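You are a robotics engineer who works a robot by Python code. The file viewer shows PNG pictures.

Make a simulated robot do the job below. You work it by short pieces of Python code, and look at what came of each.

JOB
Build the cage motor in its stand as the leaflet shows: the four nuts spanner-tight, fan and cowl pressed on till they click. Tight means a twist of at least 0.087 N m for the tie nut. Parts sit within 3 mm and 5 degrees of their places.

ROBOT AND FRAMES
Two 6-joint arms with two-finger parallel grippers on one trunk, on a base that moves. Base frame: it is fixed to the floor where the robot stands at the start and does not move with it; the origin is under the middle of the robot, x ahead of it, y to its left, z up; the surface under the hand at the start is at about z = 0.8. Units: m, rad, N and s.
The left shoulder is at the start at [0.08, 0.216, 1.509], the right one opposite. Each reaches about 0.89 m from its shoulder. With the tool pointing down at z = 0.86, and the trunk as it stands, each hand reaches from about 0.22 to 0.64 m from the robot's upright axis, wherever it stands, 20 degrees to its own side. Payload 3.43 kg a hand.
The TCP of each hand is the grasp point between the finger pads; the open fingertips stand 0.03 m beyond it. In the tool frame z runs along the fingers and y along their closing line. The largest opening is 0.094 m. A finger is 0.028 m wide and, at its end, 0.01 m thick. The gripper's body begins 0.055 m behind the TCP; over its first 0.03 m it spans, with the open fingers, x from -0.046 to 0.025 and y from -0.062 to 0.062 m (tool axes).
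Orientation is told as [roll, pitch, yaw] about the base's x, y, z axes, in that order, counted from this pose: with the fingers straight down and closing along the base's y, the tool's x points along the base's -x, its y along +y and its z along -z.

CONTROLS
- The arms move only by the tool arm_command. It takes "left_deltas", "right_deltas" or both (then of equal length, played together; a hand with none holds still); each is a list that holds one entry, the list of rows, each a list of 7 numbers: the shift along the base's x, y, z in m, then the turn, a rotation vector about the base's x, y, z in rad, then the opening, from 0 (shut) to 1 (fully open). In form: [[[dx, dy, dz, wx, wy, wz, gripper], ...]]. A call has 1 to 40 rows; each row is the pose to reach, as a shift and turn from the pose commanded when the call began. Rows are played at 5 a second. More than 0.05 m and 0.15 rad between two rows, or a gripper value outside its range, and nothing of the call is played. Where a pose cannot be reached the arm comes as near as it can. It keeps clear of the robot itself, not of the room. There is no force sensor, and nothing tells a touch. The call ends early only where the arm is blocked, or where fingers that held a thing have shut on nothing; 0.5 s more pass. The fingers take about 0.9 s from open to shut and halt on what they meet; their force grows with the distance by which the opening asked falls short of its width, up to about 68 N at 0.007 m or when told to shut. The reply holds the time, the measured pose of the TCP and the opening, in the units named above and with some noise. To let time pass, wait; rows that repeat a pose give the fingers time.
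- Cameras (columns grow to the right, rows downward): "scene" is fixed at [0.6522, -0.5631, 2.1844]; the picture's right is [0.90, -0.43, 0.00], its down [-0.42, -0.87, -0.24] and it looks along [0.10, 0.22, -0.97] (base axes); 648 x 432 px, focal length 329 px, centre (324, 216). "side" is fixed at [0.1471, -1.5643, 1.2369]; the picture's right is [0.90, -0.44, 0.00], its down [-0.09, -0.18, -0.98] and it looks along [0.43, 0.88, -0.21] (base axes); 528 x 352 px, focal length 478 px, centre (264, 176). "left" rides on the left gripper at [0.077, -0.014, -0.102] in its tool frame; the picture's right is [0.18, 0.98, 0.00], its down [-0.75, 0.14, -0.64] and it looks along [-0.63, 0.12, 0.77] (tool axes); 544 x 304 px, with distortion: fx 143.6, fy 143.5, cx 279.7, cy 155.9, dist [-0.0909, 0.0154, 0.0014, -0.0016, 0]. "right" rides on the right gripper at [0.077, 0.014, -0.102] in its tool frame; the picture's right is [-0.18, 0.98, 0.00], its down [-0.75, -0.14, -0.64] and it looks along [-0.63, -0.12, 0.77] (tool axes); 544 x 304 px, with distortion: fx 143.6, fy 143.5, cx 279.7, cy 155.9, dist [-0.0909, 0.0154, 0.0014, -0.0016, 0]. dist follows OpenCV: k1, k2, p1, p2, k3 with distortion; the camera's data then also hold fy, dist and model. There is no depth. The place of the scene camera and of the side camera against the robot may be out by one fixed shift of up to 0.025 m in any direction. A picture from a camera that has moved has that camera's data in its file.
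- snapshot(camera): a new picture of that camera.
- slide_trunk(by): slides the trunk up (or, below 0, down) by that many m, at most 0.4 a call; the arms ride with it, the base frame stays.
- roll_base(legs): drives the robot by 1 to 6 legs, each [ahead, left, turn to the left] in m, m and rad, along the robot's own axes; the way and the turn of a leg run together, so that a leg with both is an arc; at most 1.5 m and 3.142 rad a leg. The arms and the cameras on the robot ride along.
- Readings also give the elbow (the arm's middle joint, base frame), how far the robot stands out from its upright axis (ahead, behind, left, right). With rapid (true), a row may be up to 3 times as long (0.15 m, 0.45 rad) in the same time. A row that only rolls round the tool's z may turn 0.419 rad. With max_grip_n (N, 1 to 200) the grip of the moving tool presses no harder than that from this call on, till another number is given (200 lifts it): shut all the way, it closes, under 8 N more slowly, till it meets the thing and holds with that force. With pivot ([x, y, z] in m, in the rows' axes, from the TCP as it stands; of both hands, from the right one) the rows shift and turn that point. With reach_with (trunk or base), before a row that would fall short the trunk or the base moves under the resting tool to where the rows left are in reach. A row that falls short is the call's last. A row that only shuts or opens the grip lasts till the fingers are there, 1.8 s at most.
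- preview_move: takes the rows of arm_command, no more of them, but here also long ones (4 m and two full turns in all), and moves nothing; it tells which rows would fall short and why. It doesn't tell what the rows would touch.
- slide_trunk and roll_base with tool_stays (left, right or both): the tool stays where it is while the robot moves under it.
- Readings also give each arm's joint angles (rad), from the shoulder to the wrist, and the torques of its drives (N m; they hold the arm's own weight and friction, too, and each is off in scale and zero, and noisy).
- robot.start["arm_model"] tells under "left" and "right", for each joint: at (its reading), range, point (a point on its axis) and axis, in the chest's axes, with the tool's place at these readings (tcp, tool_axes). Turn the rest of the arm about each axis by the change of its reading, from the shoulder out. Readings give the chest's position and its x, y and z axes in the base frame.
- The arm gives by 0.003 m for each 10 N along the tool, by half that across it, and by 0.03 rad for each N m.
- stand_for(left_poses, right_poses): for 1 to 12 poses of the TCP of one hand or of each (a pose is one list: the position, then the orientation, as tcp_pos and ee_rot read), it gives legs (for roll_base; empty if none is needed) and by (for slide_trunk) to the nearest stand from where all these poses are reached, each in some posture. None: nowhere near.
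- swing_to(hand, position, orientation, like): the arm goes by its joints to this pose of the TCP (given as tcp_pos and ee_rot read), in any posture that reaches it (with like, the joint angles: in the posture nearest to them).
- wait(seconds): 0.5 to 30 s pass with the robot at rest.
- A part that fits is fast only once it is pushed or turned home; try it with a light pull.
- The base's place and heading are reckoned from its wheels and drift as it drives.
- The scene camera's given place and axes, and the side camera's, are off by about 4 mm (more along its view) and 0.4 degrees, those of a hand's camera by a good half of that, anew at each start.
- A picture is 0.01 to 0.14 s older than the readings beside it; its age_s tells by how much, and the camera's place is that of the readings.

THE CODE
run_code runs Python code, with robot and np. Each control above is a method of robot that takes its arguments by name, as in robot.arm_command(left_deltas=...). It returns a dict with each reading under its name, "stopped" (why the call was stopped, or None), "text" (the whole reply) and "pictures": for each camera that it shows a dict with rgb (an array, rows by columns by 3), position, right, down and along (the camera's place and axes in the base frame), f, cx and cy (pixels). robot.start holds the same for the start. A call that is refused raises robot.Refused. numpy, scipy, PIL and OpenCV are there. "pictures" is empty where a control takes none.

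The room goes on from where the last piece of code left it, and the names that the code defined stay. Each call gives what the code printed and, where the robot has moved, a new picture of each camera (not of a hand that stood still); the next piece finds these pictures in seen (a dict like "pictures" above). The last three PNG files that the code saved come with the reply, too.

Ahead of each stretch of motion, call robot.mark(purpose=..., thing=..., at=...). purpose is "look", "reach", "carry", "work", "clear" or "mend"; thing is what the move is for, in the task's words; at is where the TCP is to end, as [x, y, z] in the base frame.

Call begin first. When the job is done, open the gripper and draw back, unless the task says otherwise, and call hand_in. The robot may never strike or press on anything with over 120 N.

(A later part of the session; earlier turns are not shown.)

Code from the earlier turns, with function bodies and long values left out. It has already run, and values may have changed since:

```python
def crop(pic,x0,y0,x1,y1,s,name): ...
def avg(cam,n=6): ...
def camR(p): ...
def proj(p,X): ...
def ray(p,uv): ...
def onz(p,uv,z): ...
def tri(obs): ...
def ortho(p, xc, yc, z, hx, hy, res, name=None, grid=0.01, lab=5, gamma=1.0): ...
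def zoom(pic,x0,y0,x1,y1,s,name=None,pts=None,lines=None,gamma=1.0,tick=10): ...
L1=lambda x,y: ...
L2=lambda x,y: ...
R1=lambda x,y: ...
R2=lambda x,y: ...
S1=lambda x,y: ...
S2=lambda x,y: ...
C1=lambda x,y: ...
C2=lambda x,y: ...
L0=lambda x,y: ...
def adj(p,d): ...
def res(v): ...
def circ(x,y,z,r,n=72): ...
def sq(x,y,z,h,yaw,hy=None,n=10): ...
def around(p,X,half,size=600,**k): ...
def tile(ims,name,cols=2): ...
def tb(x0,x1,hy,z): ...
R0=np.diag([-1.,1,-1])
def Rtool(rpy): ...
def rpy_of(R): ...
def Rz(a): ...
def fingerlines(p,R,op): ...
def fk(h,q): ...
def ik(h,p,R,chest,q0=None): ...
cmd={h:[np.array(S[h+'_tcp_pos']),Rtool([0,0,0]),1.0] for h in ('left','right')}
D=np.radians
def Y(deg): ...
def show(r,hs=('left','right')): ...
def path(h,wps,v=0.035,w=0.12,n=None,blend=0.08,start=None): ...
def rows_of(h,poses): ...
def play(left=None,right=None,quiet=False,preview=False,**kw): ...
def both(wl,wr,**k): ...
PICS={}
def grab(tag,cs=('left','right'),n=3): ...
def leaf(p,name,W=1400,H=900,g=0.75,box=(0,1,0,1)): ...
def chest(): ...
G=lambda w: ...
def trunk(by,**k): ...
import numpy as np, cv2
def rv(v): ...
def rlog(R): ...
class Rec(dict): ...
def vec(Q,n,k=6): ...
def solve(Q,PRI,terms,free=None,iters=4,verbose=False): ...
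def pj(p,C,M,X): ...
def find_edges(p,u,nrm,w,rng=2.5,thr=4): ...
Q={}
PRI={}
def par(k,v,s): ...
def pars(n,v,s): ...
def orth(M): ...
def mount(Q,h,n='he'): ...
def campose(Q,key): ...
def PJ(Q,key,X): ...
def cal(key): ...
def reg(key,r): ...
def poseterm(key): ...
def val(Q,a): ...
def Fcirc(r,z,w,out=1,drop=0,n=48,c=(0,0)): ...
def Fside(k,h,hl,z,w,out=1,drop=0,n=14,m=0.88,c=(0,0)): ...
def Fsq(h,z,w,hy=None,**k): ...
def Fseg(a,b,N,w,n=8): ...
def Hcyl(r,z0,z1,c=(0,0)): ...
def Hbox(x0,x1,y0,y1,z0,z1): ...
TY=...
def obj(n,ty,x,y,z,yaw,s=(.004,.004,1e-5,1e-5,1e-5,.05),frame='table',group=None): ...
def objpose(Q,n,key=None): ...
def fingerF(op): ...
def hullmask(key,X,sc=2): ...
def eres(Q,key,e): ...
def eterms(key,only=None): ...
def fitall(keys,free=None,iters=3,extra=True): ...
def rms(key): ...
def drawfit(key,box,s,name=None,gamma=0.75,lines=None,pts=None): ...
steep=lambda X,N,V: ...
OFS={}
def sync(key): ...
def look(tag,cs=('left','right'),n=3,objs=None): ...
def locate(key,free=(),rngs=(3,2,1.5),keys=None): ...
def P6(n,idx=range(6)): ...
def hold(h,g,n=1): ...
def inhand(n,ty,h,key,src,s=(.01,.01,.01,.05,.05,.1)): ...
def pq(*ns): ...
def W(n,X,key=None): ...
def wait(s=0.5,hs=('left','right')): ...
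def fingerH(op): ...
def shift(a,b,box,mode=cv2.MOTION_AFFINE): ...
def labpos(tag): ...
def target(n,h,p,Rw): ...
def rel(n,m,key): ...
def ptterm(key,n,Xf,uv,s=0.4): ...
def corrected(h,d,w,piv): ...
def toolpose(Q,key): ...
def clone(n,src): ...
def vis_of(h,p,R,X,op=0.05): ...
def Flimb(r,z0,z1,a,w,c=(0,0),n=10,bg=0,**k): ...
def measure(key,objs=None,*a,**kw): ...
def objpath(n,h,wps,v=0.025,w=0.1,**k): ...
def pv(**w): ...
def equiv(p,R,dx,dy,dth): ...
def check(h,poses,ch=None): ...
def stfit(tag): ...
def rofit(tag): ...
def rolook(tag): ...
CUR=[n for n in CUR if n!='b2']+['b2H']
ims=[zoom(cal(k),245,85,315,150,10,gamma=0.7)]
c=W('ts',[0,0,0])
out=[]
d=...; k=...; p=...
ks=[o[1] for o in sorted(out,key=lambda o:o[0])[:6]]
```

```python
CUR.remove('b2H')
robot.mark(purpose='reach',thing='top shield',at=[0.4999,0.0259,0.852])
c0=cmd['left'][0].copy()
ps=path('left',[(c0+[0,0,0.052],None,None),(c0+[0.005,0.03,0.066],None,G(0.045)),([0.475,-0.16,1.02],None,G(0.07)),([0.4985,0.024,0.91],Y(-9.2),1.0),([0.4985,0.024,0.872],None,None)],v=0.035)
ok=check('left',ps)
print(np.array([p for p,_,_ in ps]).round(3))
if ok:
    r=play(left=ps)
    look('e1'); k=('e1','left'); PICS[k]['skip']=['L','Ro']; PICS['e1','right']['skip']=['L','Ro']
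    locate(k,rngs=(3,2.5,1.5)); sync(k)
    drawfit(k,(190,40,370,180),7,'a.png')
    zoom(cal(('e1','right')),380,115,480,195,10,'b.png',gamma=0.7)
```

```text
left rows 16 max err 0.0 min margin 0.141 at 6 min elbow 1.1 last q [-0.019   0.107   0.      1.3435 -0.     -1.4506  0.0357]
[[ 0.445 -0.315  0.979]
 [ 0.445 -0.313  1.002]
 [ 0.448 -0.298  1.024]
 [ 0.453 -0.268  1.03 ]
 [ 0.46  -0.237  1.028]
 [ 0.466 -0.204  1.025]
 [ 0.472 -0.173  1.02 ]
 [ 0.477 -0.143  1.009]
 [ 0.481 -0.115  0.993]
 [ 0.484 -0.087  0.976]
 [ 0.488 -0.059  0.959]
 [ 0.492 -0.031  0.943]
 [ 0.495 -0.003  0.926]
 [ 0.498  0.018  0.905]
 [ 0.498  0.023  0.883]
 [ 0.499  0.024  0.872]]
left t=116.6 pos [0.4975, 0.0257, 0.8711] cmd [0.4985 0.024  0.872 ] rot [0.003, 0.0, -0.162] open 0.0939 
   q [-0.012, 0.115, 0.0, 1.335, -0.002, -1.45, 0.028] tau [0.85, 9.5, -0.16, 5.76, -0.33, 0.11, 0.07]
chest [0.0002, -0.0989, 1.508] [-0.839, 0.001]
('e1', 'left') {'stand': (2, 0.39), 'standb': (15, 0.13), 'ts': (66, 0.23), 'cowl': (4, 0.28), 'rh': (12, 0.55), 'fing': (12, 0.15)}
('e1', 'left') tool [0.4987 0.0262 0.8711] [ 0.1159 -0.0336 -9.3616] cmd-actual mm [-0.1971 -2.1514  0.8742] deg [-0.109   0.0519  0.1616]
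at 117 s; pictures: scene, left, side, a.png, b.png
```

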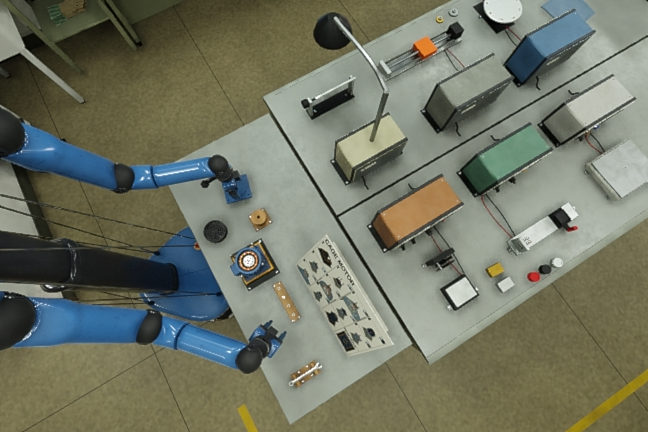

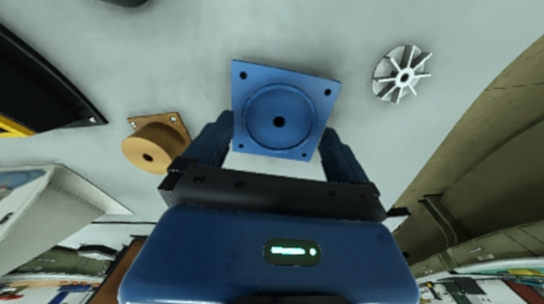

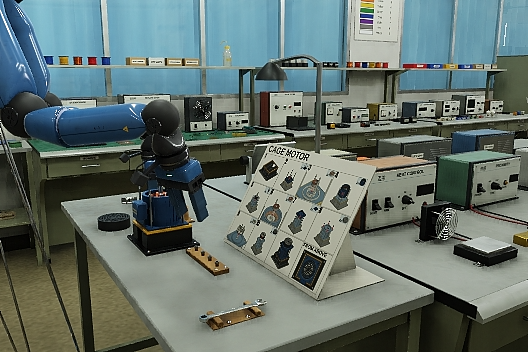

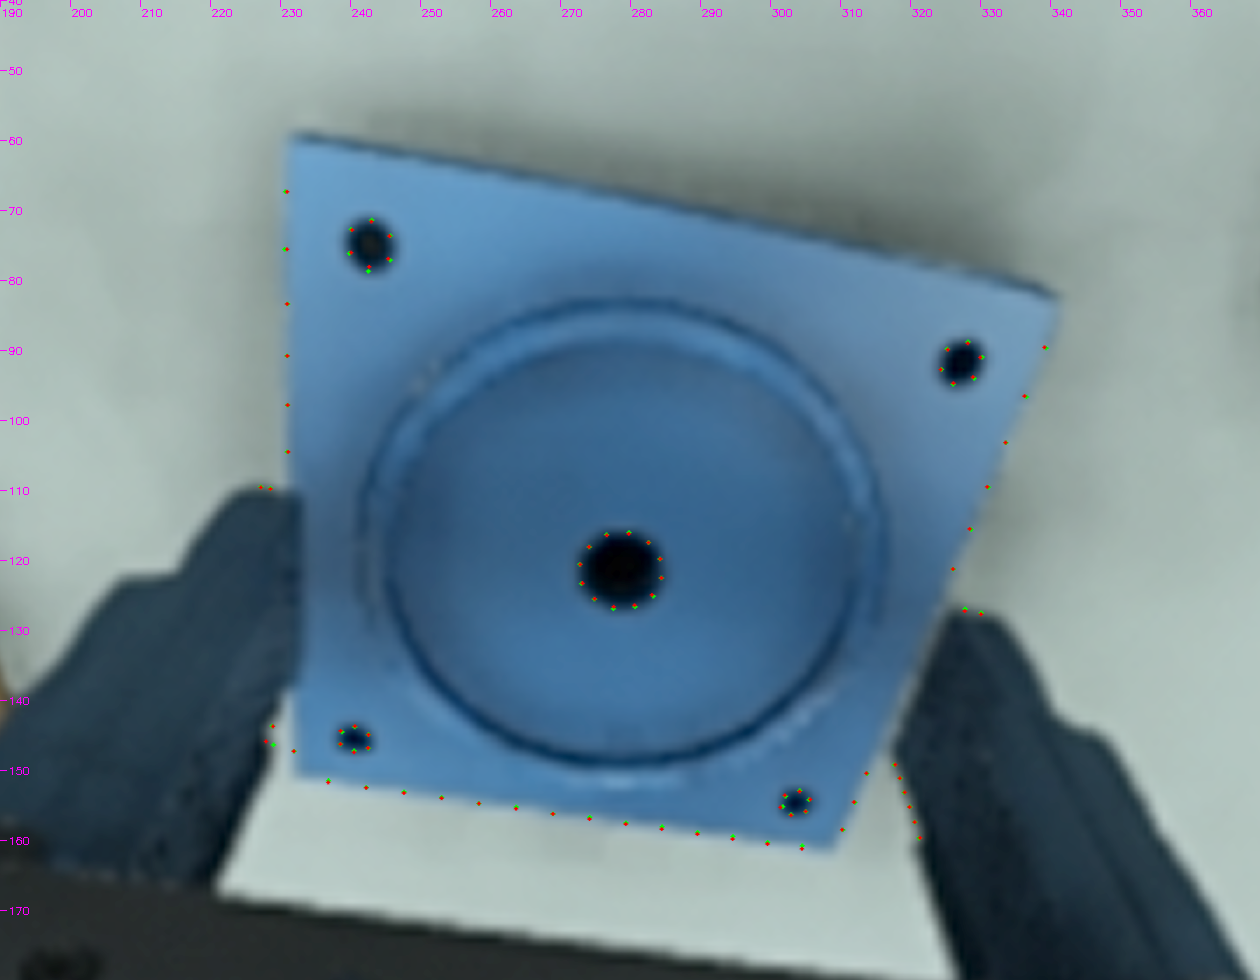

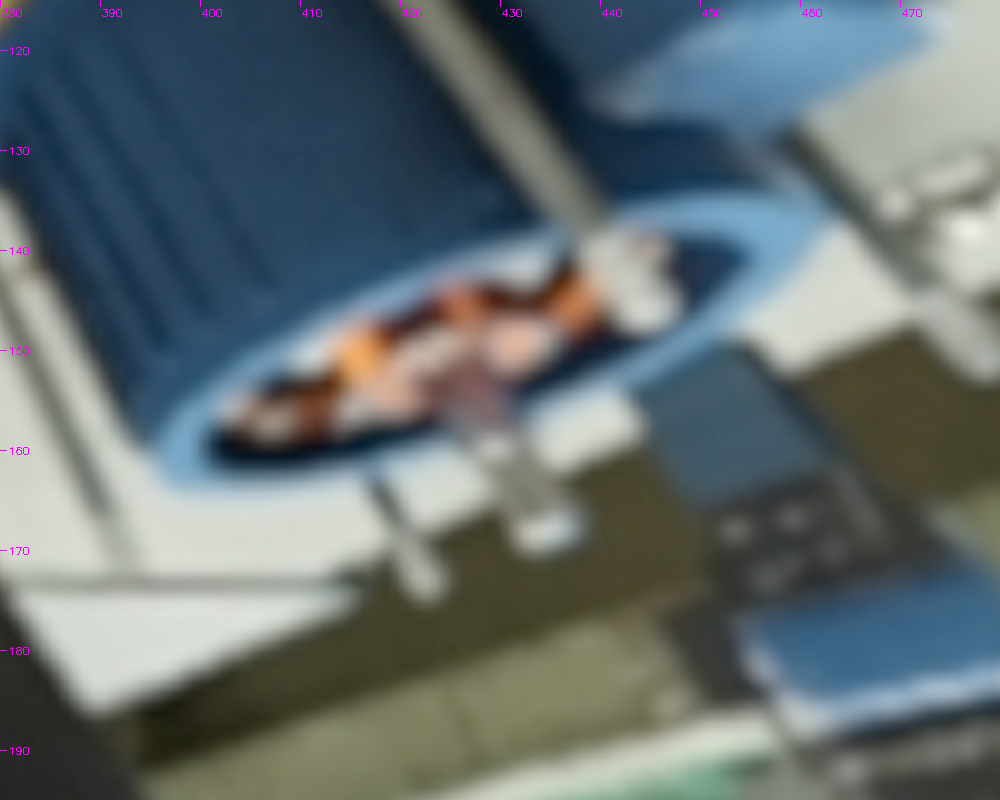

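```python
k=('e1','left'); c=W('ts',[0,0,0])
tile([ortho(cal(k),c[0],c[1],0.822,0.07,0.07,0.0002,gamma=0.7,grid=0.01,lab=2),ortho(cal(k),0.443,0.161,0.814,0.04,0.04,0.00012,gamma=1.2,grid=0.01,lab=2)],'a.png',2)
# radial profile of the ring
from scipy.ndimage import map_coordinates
p=cal(k); g=p['rgb'].astype(float).mean(2); rr=np.arange(0.034,0.050,0.0005)
for a in (0,90,180,270):
    aa=D(a-9.2)+np.linspace(-.15,.15,9)
    X=np.stack([c[0]+rr[:,None]*np.cos(aa),c[1]+rr[:,None]*np.sin(aa),np.full((len(rr),9),0.8205)],-1); u=proj(p,X)
    print(a,map_coordinates(g,[u[...,1],u[...,0]],order=3).mean(1).round().astype(int))
print((rr*1000).round(1))
```

```text
0 [ 79  79  78  77  75  71  66  60  53  45  39  36  37  43  53  65  77  88  98 105 110 113 113 112 109 105 101  99  97  97  96  96]
90 [60 60 59 59 59 58 57 55 51 47 43 41 43 46 51 56 59 61 61 60 59 59 59 61 62 64 66 68 68 69 69 69]
180 [73 73 72 71 70 69 69 72 76 82 88 92 95 95 94 90 81 70 62 60 65 74 81 84 85 86 87 88 90 92 94 96]
270 [54 53 53 52 50 49 48 47 47 47 49 51 54 56 58 58 56 53 50 49 51 55 60 64 65 65 66 66 66 67 68 69]
[34.  34.5 35.  35.5 36.  36.5 37.  37.5 38.  38.5 39.  39.5 40.  40.5 41.  41.5 42.  42.5 43.  43.5 44.  44.5 45.  45.5 46.  46.5 47.  47.5 48.  48.5 49.
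 49.5]
at 117 s; pictures: a.png
```

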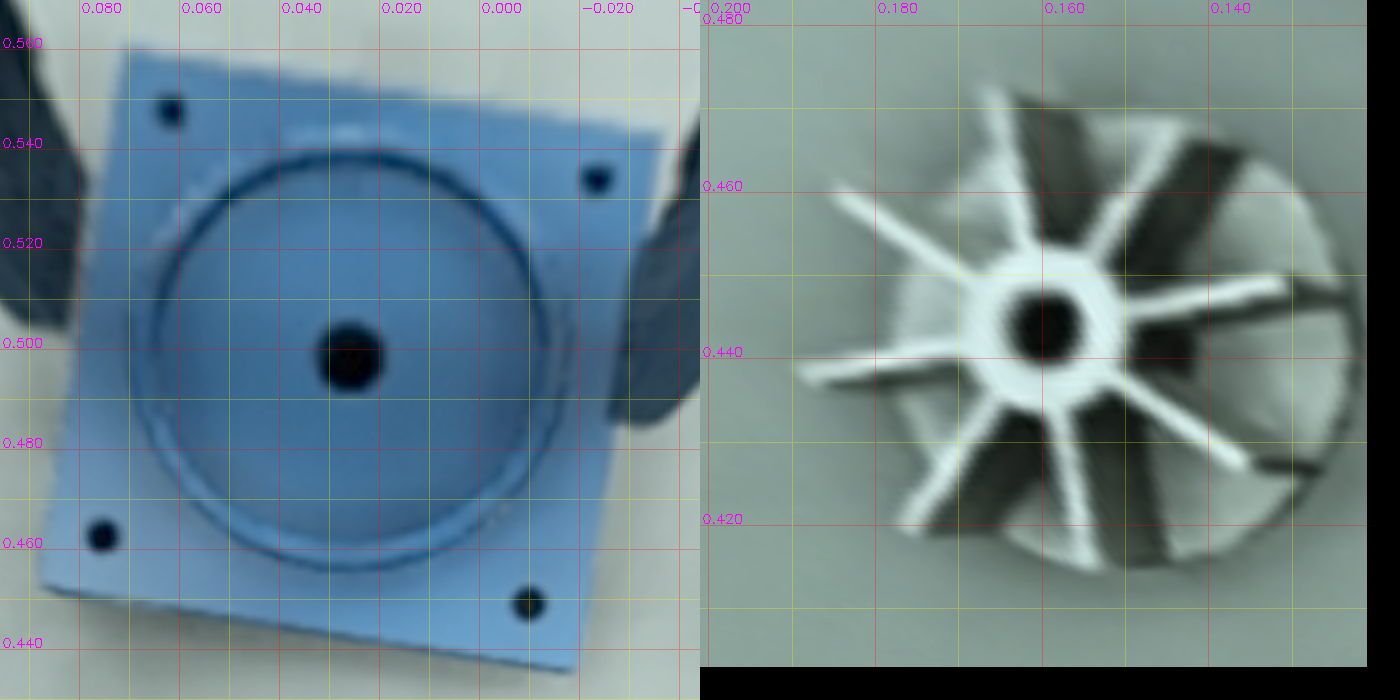

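```python
tgt=np.array([0.4999,0.0259,0.8500])+OFS['left']
r=play(left=path('left',[(tgt+[0,0,0.008],None,None),(tgt,None,None)],v=0.007))
look('e2',('left',)); k=('e2','left'); PICS[k]['skip']=['L','Ro']
locate(k,rngs=(2.5,1.5)); sync(k)
drawfit(k,(190,40,370,180),7,'a.png')
```

```text
left t=118.1 pos [0.5012, 0.0255, 0.8498] cmd [0.4997 0.0237 0.8509] rot [0.003, 0.0, -0.162] open 0.0939 
   q [-0.012, 0.138, 0.0, 1.234, -0.002, -1.374, 0.028] tau [0.94, 9.5, -0.54, 5.76, -0.26, 0.27, 0.02]
chest [0.0003, -0.0989, 1.5081] [-0.839, 0.001]
('e2', 'left') {'standb': (12, 0.07), 'ts': (63, 0.25), 'rh': (12, 0.9), 'fing': (1, 0.41)}
('e2', 'left') tool [0.5005 0.0256 0.8495] [ 0.0589  0.0407 -9.3981] cmd-actual mm [-0.8347 -1.8216  1.3254] deg [-0.0647 -0.0307  0.1982]
at 118 s; pictures: scene, left, side, a.png
```

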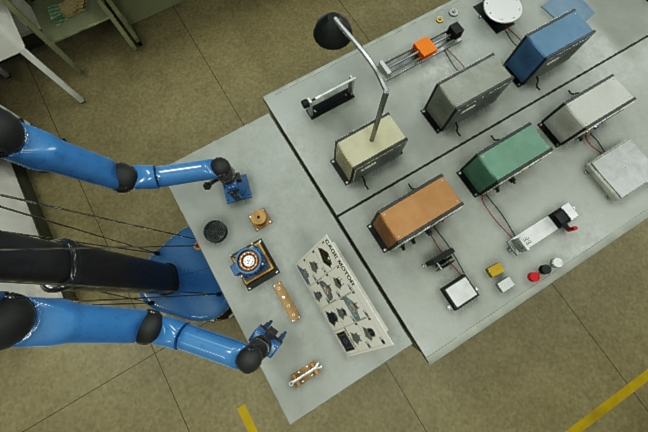

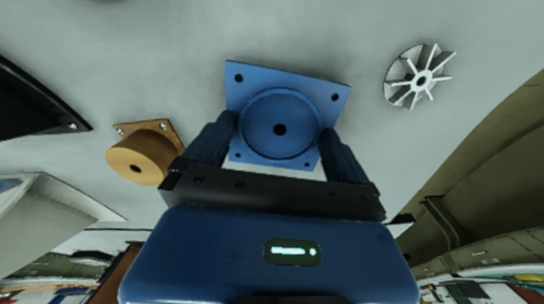

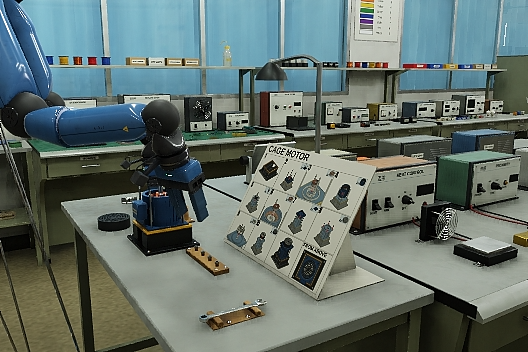

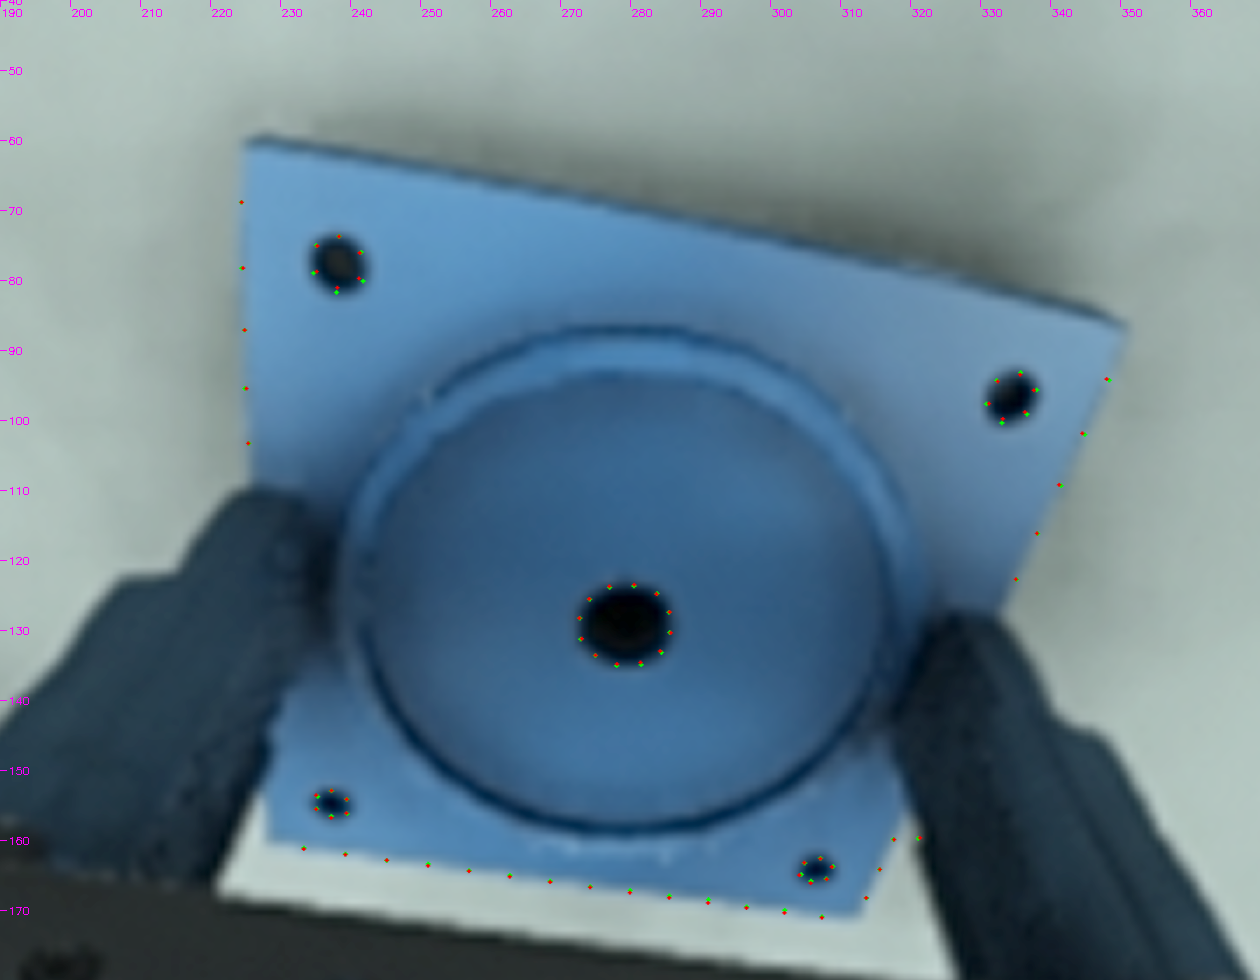

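```python
r=play(left=path('left',[(cmd['left'][0]+[0,0,-0.0019],None,None)],v=0.007))
r=play(left=hold('left',G(0.081),3))
look('e3',('left',)); k=('e3','left'); PICS[k]['skip']=['L','Ro']
locate(k,rngs=(2.5,1.5)); sync(k)
drawfit(k,(190,40,370,180),7,'a.png')
```

```text
left t=118.6 pos [0.5014, 0.0258, 0.8497] cmd [0.4997 0.0237 0.849 ] rot [0.001, 0.0, -0.164] open 0.0939 
   q [-0.01, 0.141, 0.0, 1.229, 0.0, -1.37, 0.024] tau [1.66, 9.4, -0.34, 3.8, -0.54, 0.62, 0.02]
chest [-0.0013, -0.0986, 1.5081] [-0.839, 0.001]
left t=119.8 pos [0.5012, 0.0251, 0.8496] cmd [0.4997 0.0237 0.849 ] rot [0.001, 0.0, -0.164] open 0.0874 
   q [-0.01, 0.141, 0.0, 1.229, 0.0, -1.37, 0.024] tau [0.96, 8.97, -0.46, 4.0, -0.36, 0.43, 0.06]
chest [-0.0011, -0.0981, 1.5079] [-0.839, 0.001]
('e3', 'left') {'standb': (12, 0.23), 'ts': (62, 0.27), 'rh': (13, 0.76)}
('e3', 'left') tool [0.501  0.0259 0.8495] [ 0.0029 -0.0177 -9.4037] cmd-actual mm [-1.2568 -2.1479 -0.5692] deg [0.     0.018  0.2037]
at 120 s; pictures: scene, left, side, a.png
```

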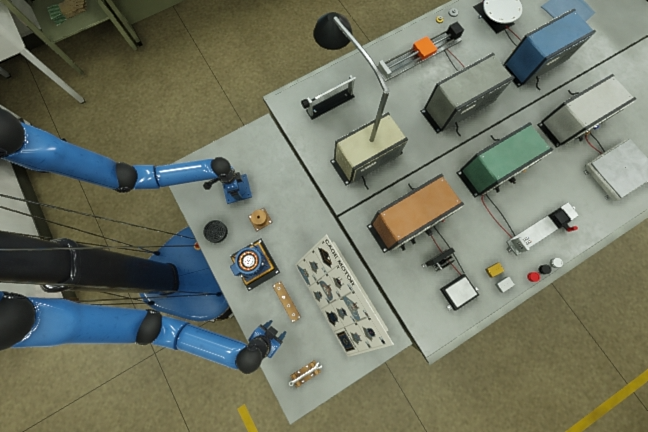

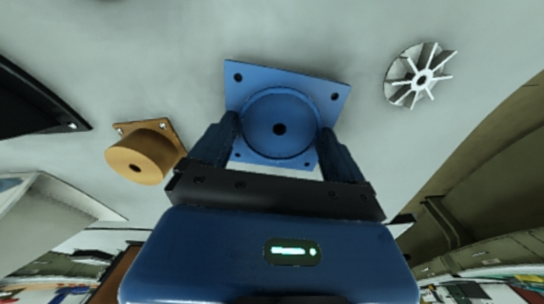

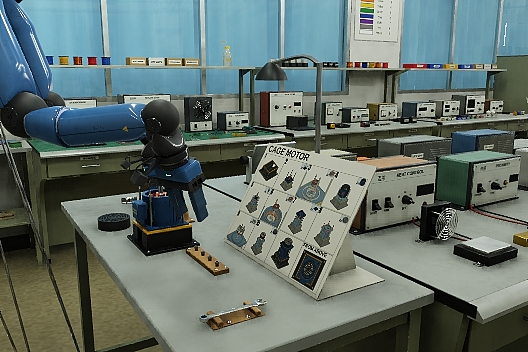

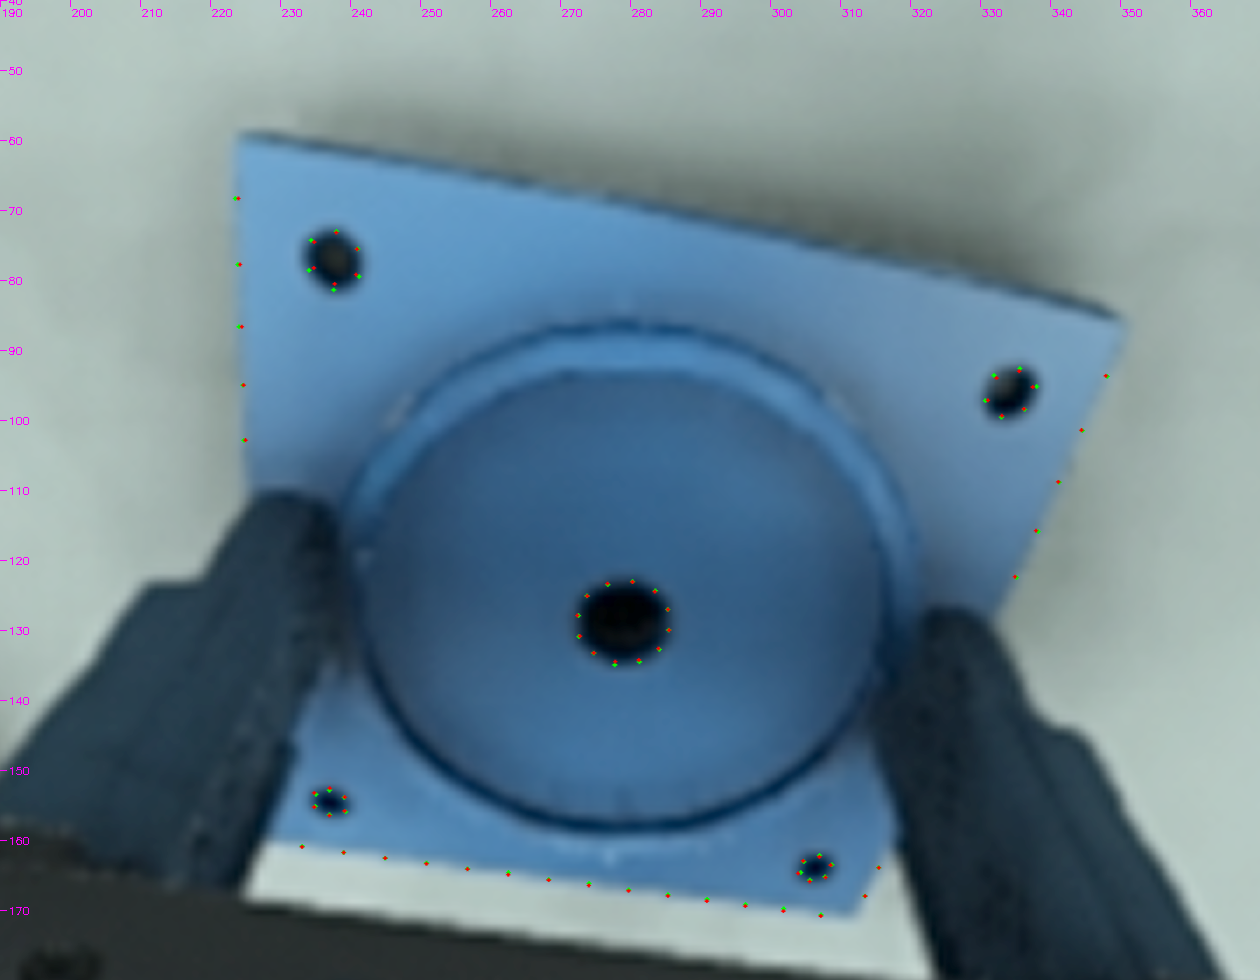

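```python
inhand('tsH','ts','left',('e3','left'),'ts',s=(.002,.002,.002,.02,.02,.02)); pq('tsH')
CUR.remove('ts'); CUR.append('tsH')
robot.mark(purpose='carry',thing='top shield',at=[0.4444,-0.3124,0.979])
r=play(left=path('left',[(cmd['left'][0]+[0,0,0.010],None,None)],v=0.004))
look('e4',('left',)); k=('e4','left'); PICS[k]['skip']=['L','Ro']; PICS[k]['nofing']=True
locate(k,free=P6('tsH'),rngs=(3,2.5,1.5)); sync(k); pq('tsH')
import time; time.sleep(2)
look('e5',('left',)); k=('e5','left'); PICS[k]['skip']=['L','Ro']; PICS[k]['nofing']=True
locate(k,free=P6('tsH'),rngs=(3,2.5,1.5)); sync(k); pq('tsH'); print(PICS[k]['rd']['left_opening'])
drawfit(k,(190,40,370,180),7,'a.png')
```

```text
tsH [-0.0011 -0.0002 -0.0491 -0.0001  0.0003  0.004 ] yaw 0.23 +- [0 0 0 0 0 0] 
left t=121.1 pos [0.5002, 0.0263, 0.8586] cmd [0.4997 0.0237 0.859 ] rot [0.001, 0.0, -0.164] open 0.0874 
   q [-0.012, 0.129, 0.0, 1.274, 0.0, -1.401, 0.026] tau [1.15, 11.45, -0.25, 7.03, -0.32, 0.1, 0.14]
chest [0.0009, -0.0996, 1.5082] [-0.839, 0.001]
('e4', 'left') {'standb': (14, 0.15), 'rh': (13, 0.56), 'tsH': (62, 0.18)}
('e4', 'left') tool [0.5004 0.0264 0.8579] [-0.0489  0.0078 -9.3985] cmd-actual mm [-0.6739 -2.6302  1.0481] deg [ 0.047  -0.0156  0.1985]

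 tsH [-0.0013 -0.0002 -0.0489 -0.0001  0.0094  0.0081] yaw 0.46 +- [0.0002 0.0001 0.0002 0.0057 0.0037 0.0028] 
('e5', 'left') {'standb': (14, 0.11), 'rh': (13, 0.57), 'tsH': (62, 0.18)}
('e5', 'left') tool [0.5004 0.0263 0.8579] [-0.0476  0.0062 -9.4002] cmd-actual mm [-0.6782 -2.5815  1.0448] deg [ 0.0459 -0.0138  0.2002]

 tsH [-0.0013 -0.0002 -0.0489 -0.0004  0.0089  0.0081] yaw 0.47 +- [0.0002 0.0001 0.0002 0.0057 0.0037 0.0028] 
0.0874
at 121 s; pictures: scene, left, side, a.png
```

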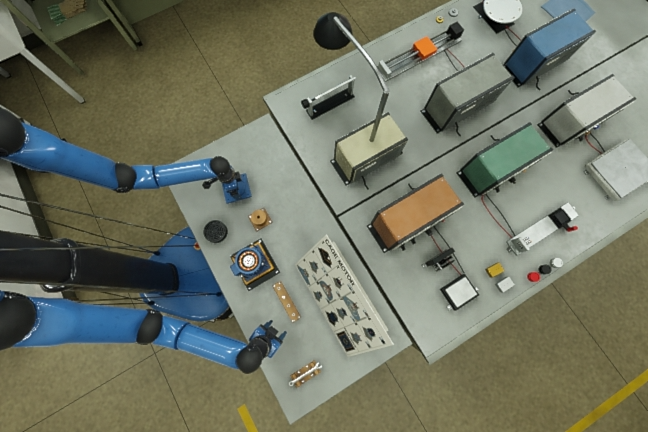

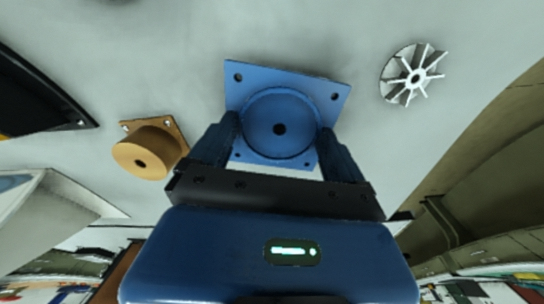

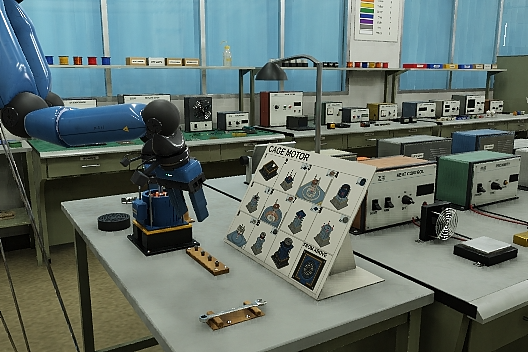

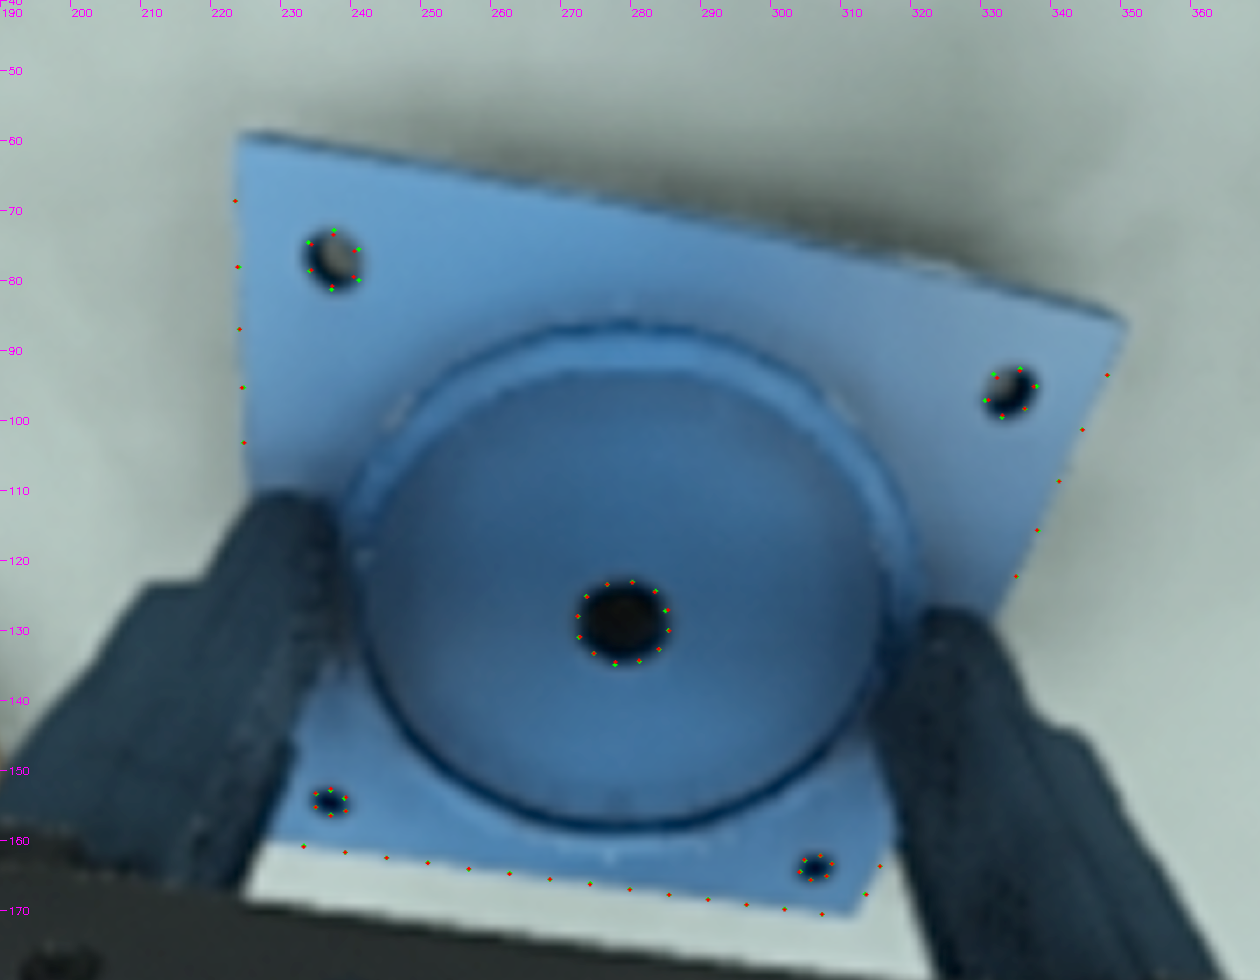

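```python
wait(1.5)
look('e6',('left',),n=5); k=('e6','left'); PICS[k]['skip']=['L','Ro']; PICS[k]['nofing']=True
def ecc(k0,k1,box):
    x0,y0,x1,y1=box; a=PICS[k0]['rgb'].astype(np.float32).mean(2); b=PICS[k1]['rgb'].astype(np.float32).mean(2)
    Wm=np.array([[1,0,x0],[0,1,y0]],np.float32)
    cc,Wm=cv2.findTransformECC(a[y0:y1,x0:x1],b,Wm,cv2.MOTION_TRANSLATION,(3,100,1e-6),None,1)
    return (Wm[:,2]-[x0,y0]).round(2)
for k0 in ('e2','e3','e5'):
    print(k0,[ecc((k0,'left'),k,b) for b in [(218,52,232,68),(340,78,356,94),(232,149,243,159),(301,159,311,169),(268,119,290,139)]])
for i,F in enumerate(TY['ts']['F']): print(i,F['g'](Q,F['s'])[0].mean(0),F['drop'])
# relative pose from e1/e2 with dark holes
for t in ('e1','e2'):
    kk=(t,'left'); sv={a:Q[a] for a in Q}; svp=dict(PRI)
    for i,s in zip((0,1,5),(.003,.003,.05)): PRI['ts'+str(i)]=(Q['ts'+str(i)],s)
    locate(kk,free=P6('ts',(0,1,5)),rngs=(1.5,)); tt,R=toolpose(Q,kk); print(t,'rel yaw',np.degrees(Q['ts5']-rpy_of(R)[2]),np.degrees(Q['ts5']),(R@R0).T@(W('ts',[0,0,0])-tt))
    Q.update(sv); PRI.update(svp)
```

```text
left t=122.6 pos [0.5021, 0.026, 0.8585] cmd [0.4997 0.0237 0.859 ] rot [0.001, 0.0, -0.164] open 0.0874 
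   q [-0.012, 0.131, 0.0, 1.269, 0.0, -1.4, 0.026] tau [1.05, 11.4, -0.26, 6.91, -0.37, 0.13, 0.01]
right t=122.6 pos [0.4385, -0.5905, 0.9757] cmd [ 0.44 -0.59  0.97] rot [0.002, -0.351, 0.485] open 0.0523 
   q [0.55, 0.258, 0.0, 1.431, 0.328, -1.564, -1.196] tau [-0.41, 14.2, 0.57, 9.87, 0.44, 0.02, 0.04]
chest [0.0009, -0.0996, 1.5082] [-0.839, 0.001]
e2 [array([-0.42, -0.5 ]), array([-0.27, -0.55]), array([-0.05, -0.2 ]), array([-0.13, -0.23]), array([-0.46, -0.41])]
e3 [array([-0.15,  0.08]), array([-0.24,  0.06]), array([-0.03, -0.01]), array([-0.05,  0.03]), array([-0.05,  0.02])]
e5 [array([-0.23,  0.04]), array([-0.01, -0.08]), array([ 0.01, -0.  ]), array([-0.03, -0.01]), array([-0.02,  0.02])]
0 [ 0.0556 -0.      0.0185] None
1 [0.     0.0556 0.0185] None
2 [-0.0556  0.      0.0185] None
3 [-0.     -0.0556  0.0185] None
4 [-0.      0.      0.0185] 0
5 [0.044  0.044  0.0185] 0
6 [ 0.044  -0.044   0.0185] 0
7 [-0.044   0.044   0.0185] 0
8 [-0.044  -0.044   0.0185] 0
('e1', 'left') {'stand': (2, 0.28), 'standb': (15, 0.16), 'ts': (66, 0.2), 'cowl': (4, 0.32), 'rh': (12, 0.36), 'fing': (12, 0.15)}
e1 rel yaw 0.27727651290930444 -9.054578503009743 [ 0.0011 -0.0001 -0.0708]
('e2', 'left') {'standb': (12, 0.2), 'ts': (63, 0.24), 'rh': (12, 0.73), 'fing': (1, 0.41)}
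e2 rel yaw 0.3373039692331611 -9.04443767353162 [-0.0006  0.0002 -0.0493]
at 123 s; pictures: scene, side
```

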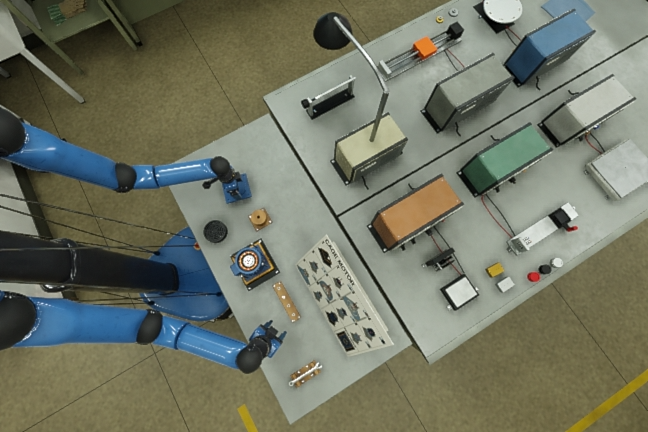

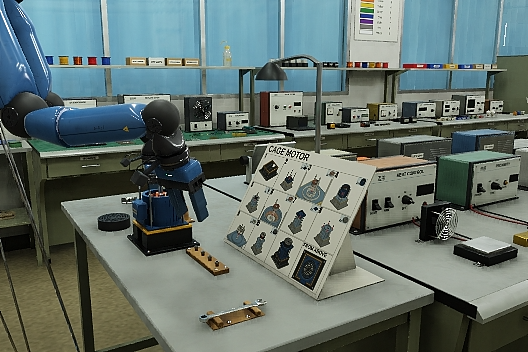

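```python
for i,v in enumerate([-0.0011,-0.0002,-0.0491,0,0,D(0.33)]): Q['tsH'+str(i)]=v; PRI['tsH'+str(i)]=(v,(.0005,.0005,.0005,.005,.005,.003)[i])
RODS=W('L',[[sx*0.044,sy*0.044,Q['rodz']] for sx,sy in ((-1,-1),(-1,1),(1,1),(1,-1))]); print(RODS); pq('L','S')
ims=[]
for t in ('d3','d4','d5','d6','d7'):
    for j in (0,1):
        p=cal((t,'left')); im=ortho(p,*RODS[j],0.008,0.008,0.00006,grid=0,gamma=0.8); n=im.shape[0]
        cv2.circle(im,(n//2,n//2),int(0.0025/0.00006),(255,0,0),1); ims.append(im)
ims=ims[0::2]+ims[1::2]
for j in range(4): ims.append(around(cal(('e1','right')),RODS[j],10,size=267,lines=[circ(*RODS[j],0.0025),circ(*RODS[j][:2],0.948,0.0025)],gamma=0.8))
tile(ims,'a.png',5)
```

```text
[[ 0.4046 -0.3602  0.9608]
 [ 0.3967 -0.2725  0.9608]
 [ 0.4843 -0.2646  0.9608]
 [ 0.4922 -0.3522  0.9608]]

 L [ 0.4444 -0.3124  0.0503  0.      0.      0.0902] yaw 5.17 +- [0.0001 0.0002 0.     0.     0.     0.0052] 
 S [-0.0002 -0.0003  0.0104  0.0028  0.0011  3.1503] yaw 180.50 +- [0.0001 0.0001 0.0002 0.0017 0.0021 0.    ]
at 123 s; pictures: a.png
```

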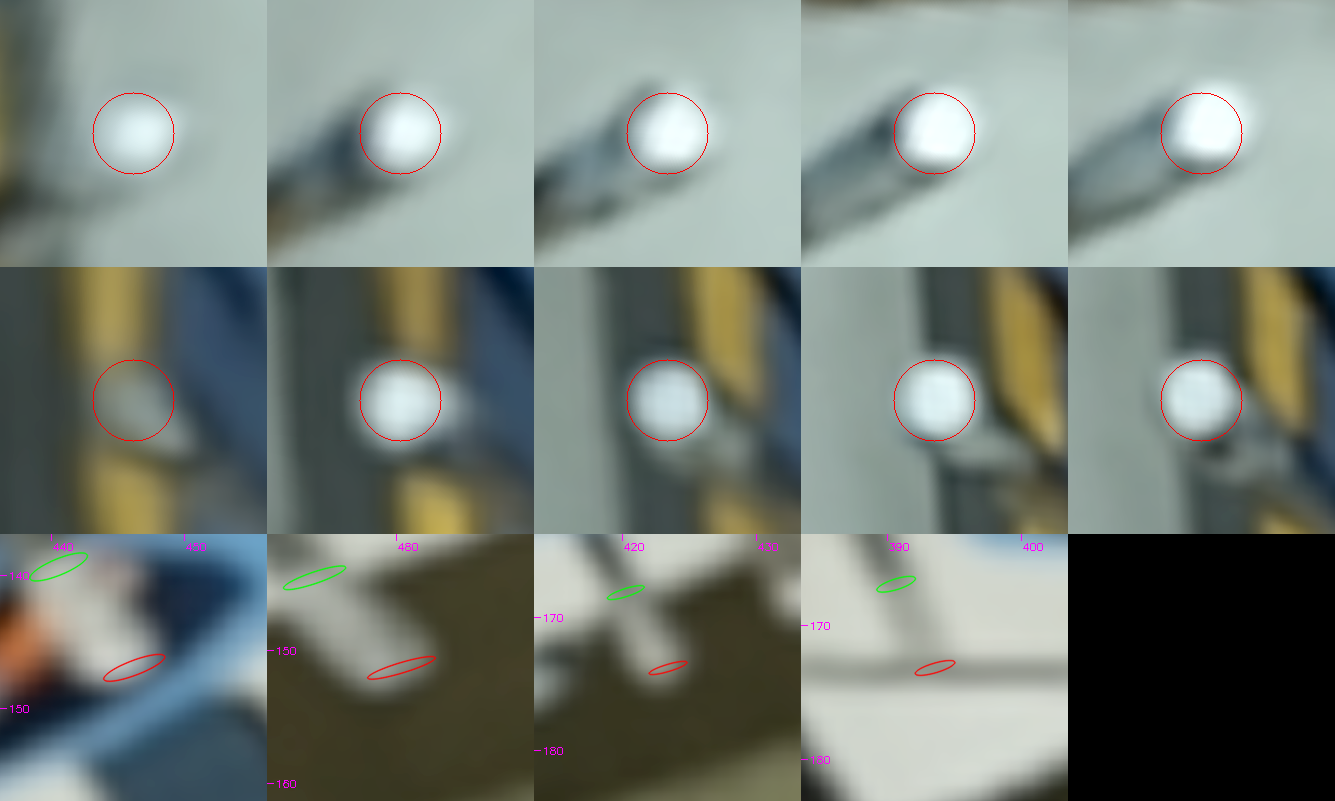

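```python
OFS['left']=np.array([-0.0009,-0.0016,0.0015])
c0=cmd['left'][0].copy()
pt,Rt=target('tsH','left',[0.4447,-0.3125,0.976],Rz(D(5.2))); Rt=Rz(D(0.2))@Rt; pt=pt+OFS['left']; print(pt,np.degrees(rpy_of(Rt)))
ps=path('left',[(c0+[0,-0.005,0.05],None,None),([0.475,-0.10,1.015],None,None),([0.458,-0.19,1.043],Rt,None),(pt+[0,0,0.016],None,None),(pt,None,None)],v=0.028)
ok=check('left',ps); print(np.array([p for p,_,_ in ps]).round(3))
def tslook(tag,draw=True):
    look(tag,('left','right'),4); k=(tag,'left')
    PICS[k]['skip']=['L','Ro','tsH']; PICS[k]['nofing']=True; PICS[tag,'right']['skip']=['L','Ro','tsH']
    locate(None,keys=[k,(tag,'right')],rngs=(3,2.5,1.5)); sync(k); return rel('tsH','L',k)
if ok:
    r=play(left=ps)
    tslook('e7'); k=('e7','left')
    drawfit(k,(140,0,420,180),5,'a.png',lines=[circ(*x,0.0025) for x in RODS])
    zoom(cal(('e7','right')),370,115,520,215,8,'b.png',gamma=0.7,lines=[W('tsH',sq(0,0,z,0.0556,0),k) for z in (0.0185,0.0085)])
```

```text
[ 0.4449 -0.3138  1.0266] [0.   0.   5.07]
left rows 18 max err 0.0 min margin 0.081 at 11 min elbow 1.26 last q [-0.7267  0.5025  0.      1.256   0.0001 -1.7586  0.9923]
[[ 0.5    0.023  0.869]
 [ 0.5    0.02   0.889]
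 [ 0.498  0.011  0.913]
 [ 0.494 -0.007  0.932]
 [ 0.49  -0.028  0.95 ]
 [ 0.486 -0.048  0.969]
 [ 0.482 -0.068  0.987]
 [ 0.477 -0.089  1.004]
 [ 0.473 -0.112  1.018]
 [ 0.468 -0.138  1.027]
 [ 0.463 -0.164  1.035]
 [ 0.459 -0.19   1.041]
 [ 0.455 -0.217  1.043]
 [ 0.452 -0.245  1.043]
 [ 0.449 -0.272  1.043]
 [ 0.447 -0.298  1.041]
 [ 0.445 -0.31   1.033]
 [ 0.445 -0.314  1.027]]
left t=126.6 pos [0.4464, -0.3127, 1.0249] cmd [ 0.4449 -0.3138  1.0266] rot [0.006, 0.0, 0.084] open 0.0874 
   q [-0.719, 0.506, 0.0, 1.246, -0.002, -1.756, 0.979] tau [1.49, 18.48, -0.32, 7.26, -0.14, 0.2, -0.01]
chest [0.0008, -0.0998, 1.5082] [-0.839, 0.001]
('e7', 'left') {'stand': (3, 0.19), 'standb': (22, 0.25), 'cowl': (48, 0.16), 'nb': (23, 0.44), 'rh': (5, 0.64), 'S': (1, 0.86)}
('e7', 'right') {'standb': (31, 0.4), 'cowl': (31, 0.12), 'nb': (15, 0.28), 'S': (120, 0.64), 'fing': (33, 0.24)}
('e7', 'left') tool [ 0.4462 -0.3121  1.0245] [ 0.2371 -0.0087  4.6963] cmd-actual mm [-1.2909 -1.7489  2.0943] deg [-0.2369 -0.0115  0.3737]
tsH vs L d(mm, base axes) [  0.64   0.23 124.66] rot deg [ 0.24  0.01 -0.14]
at 127 s; pictures: scene, left, side, a.png, b.png
```

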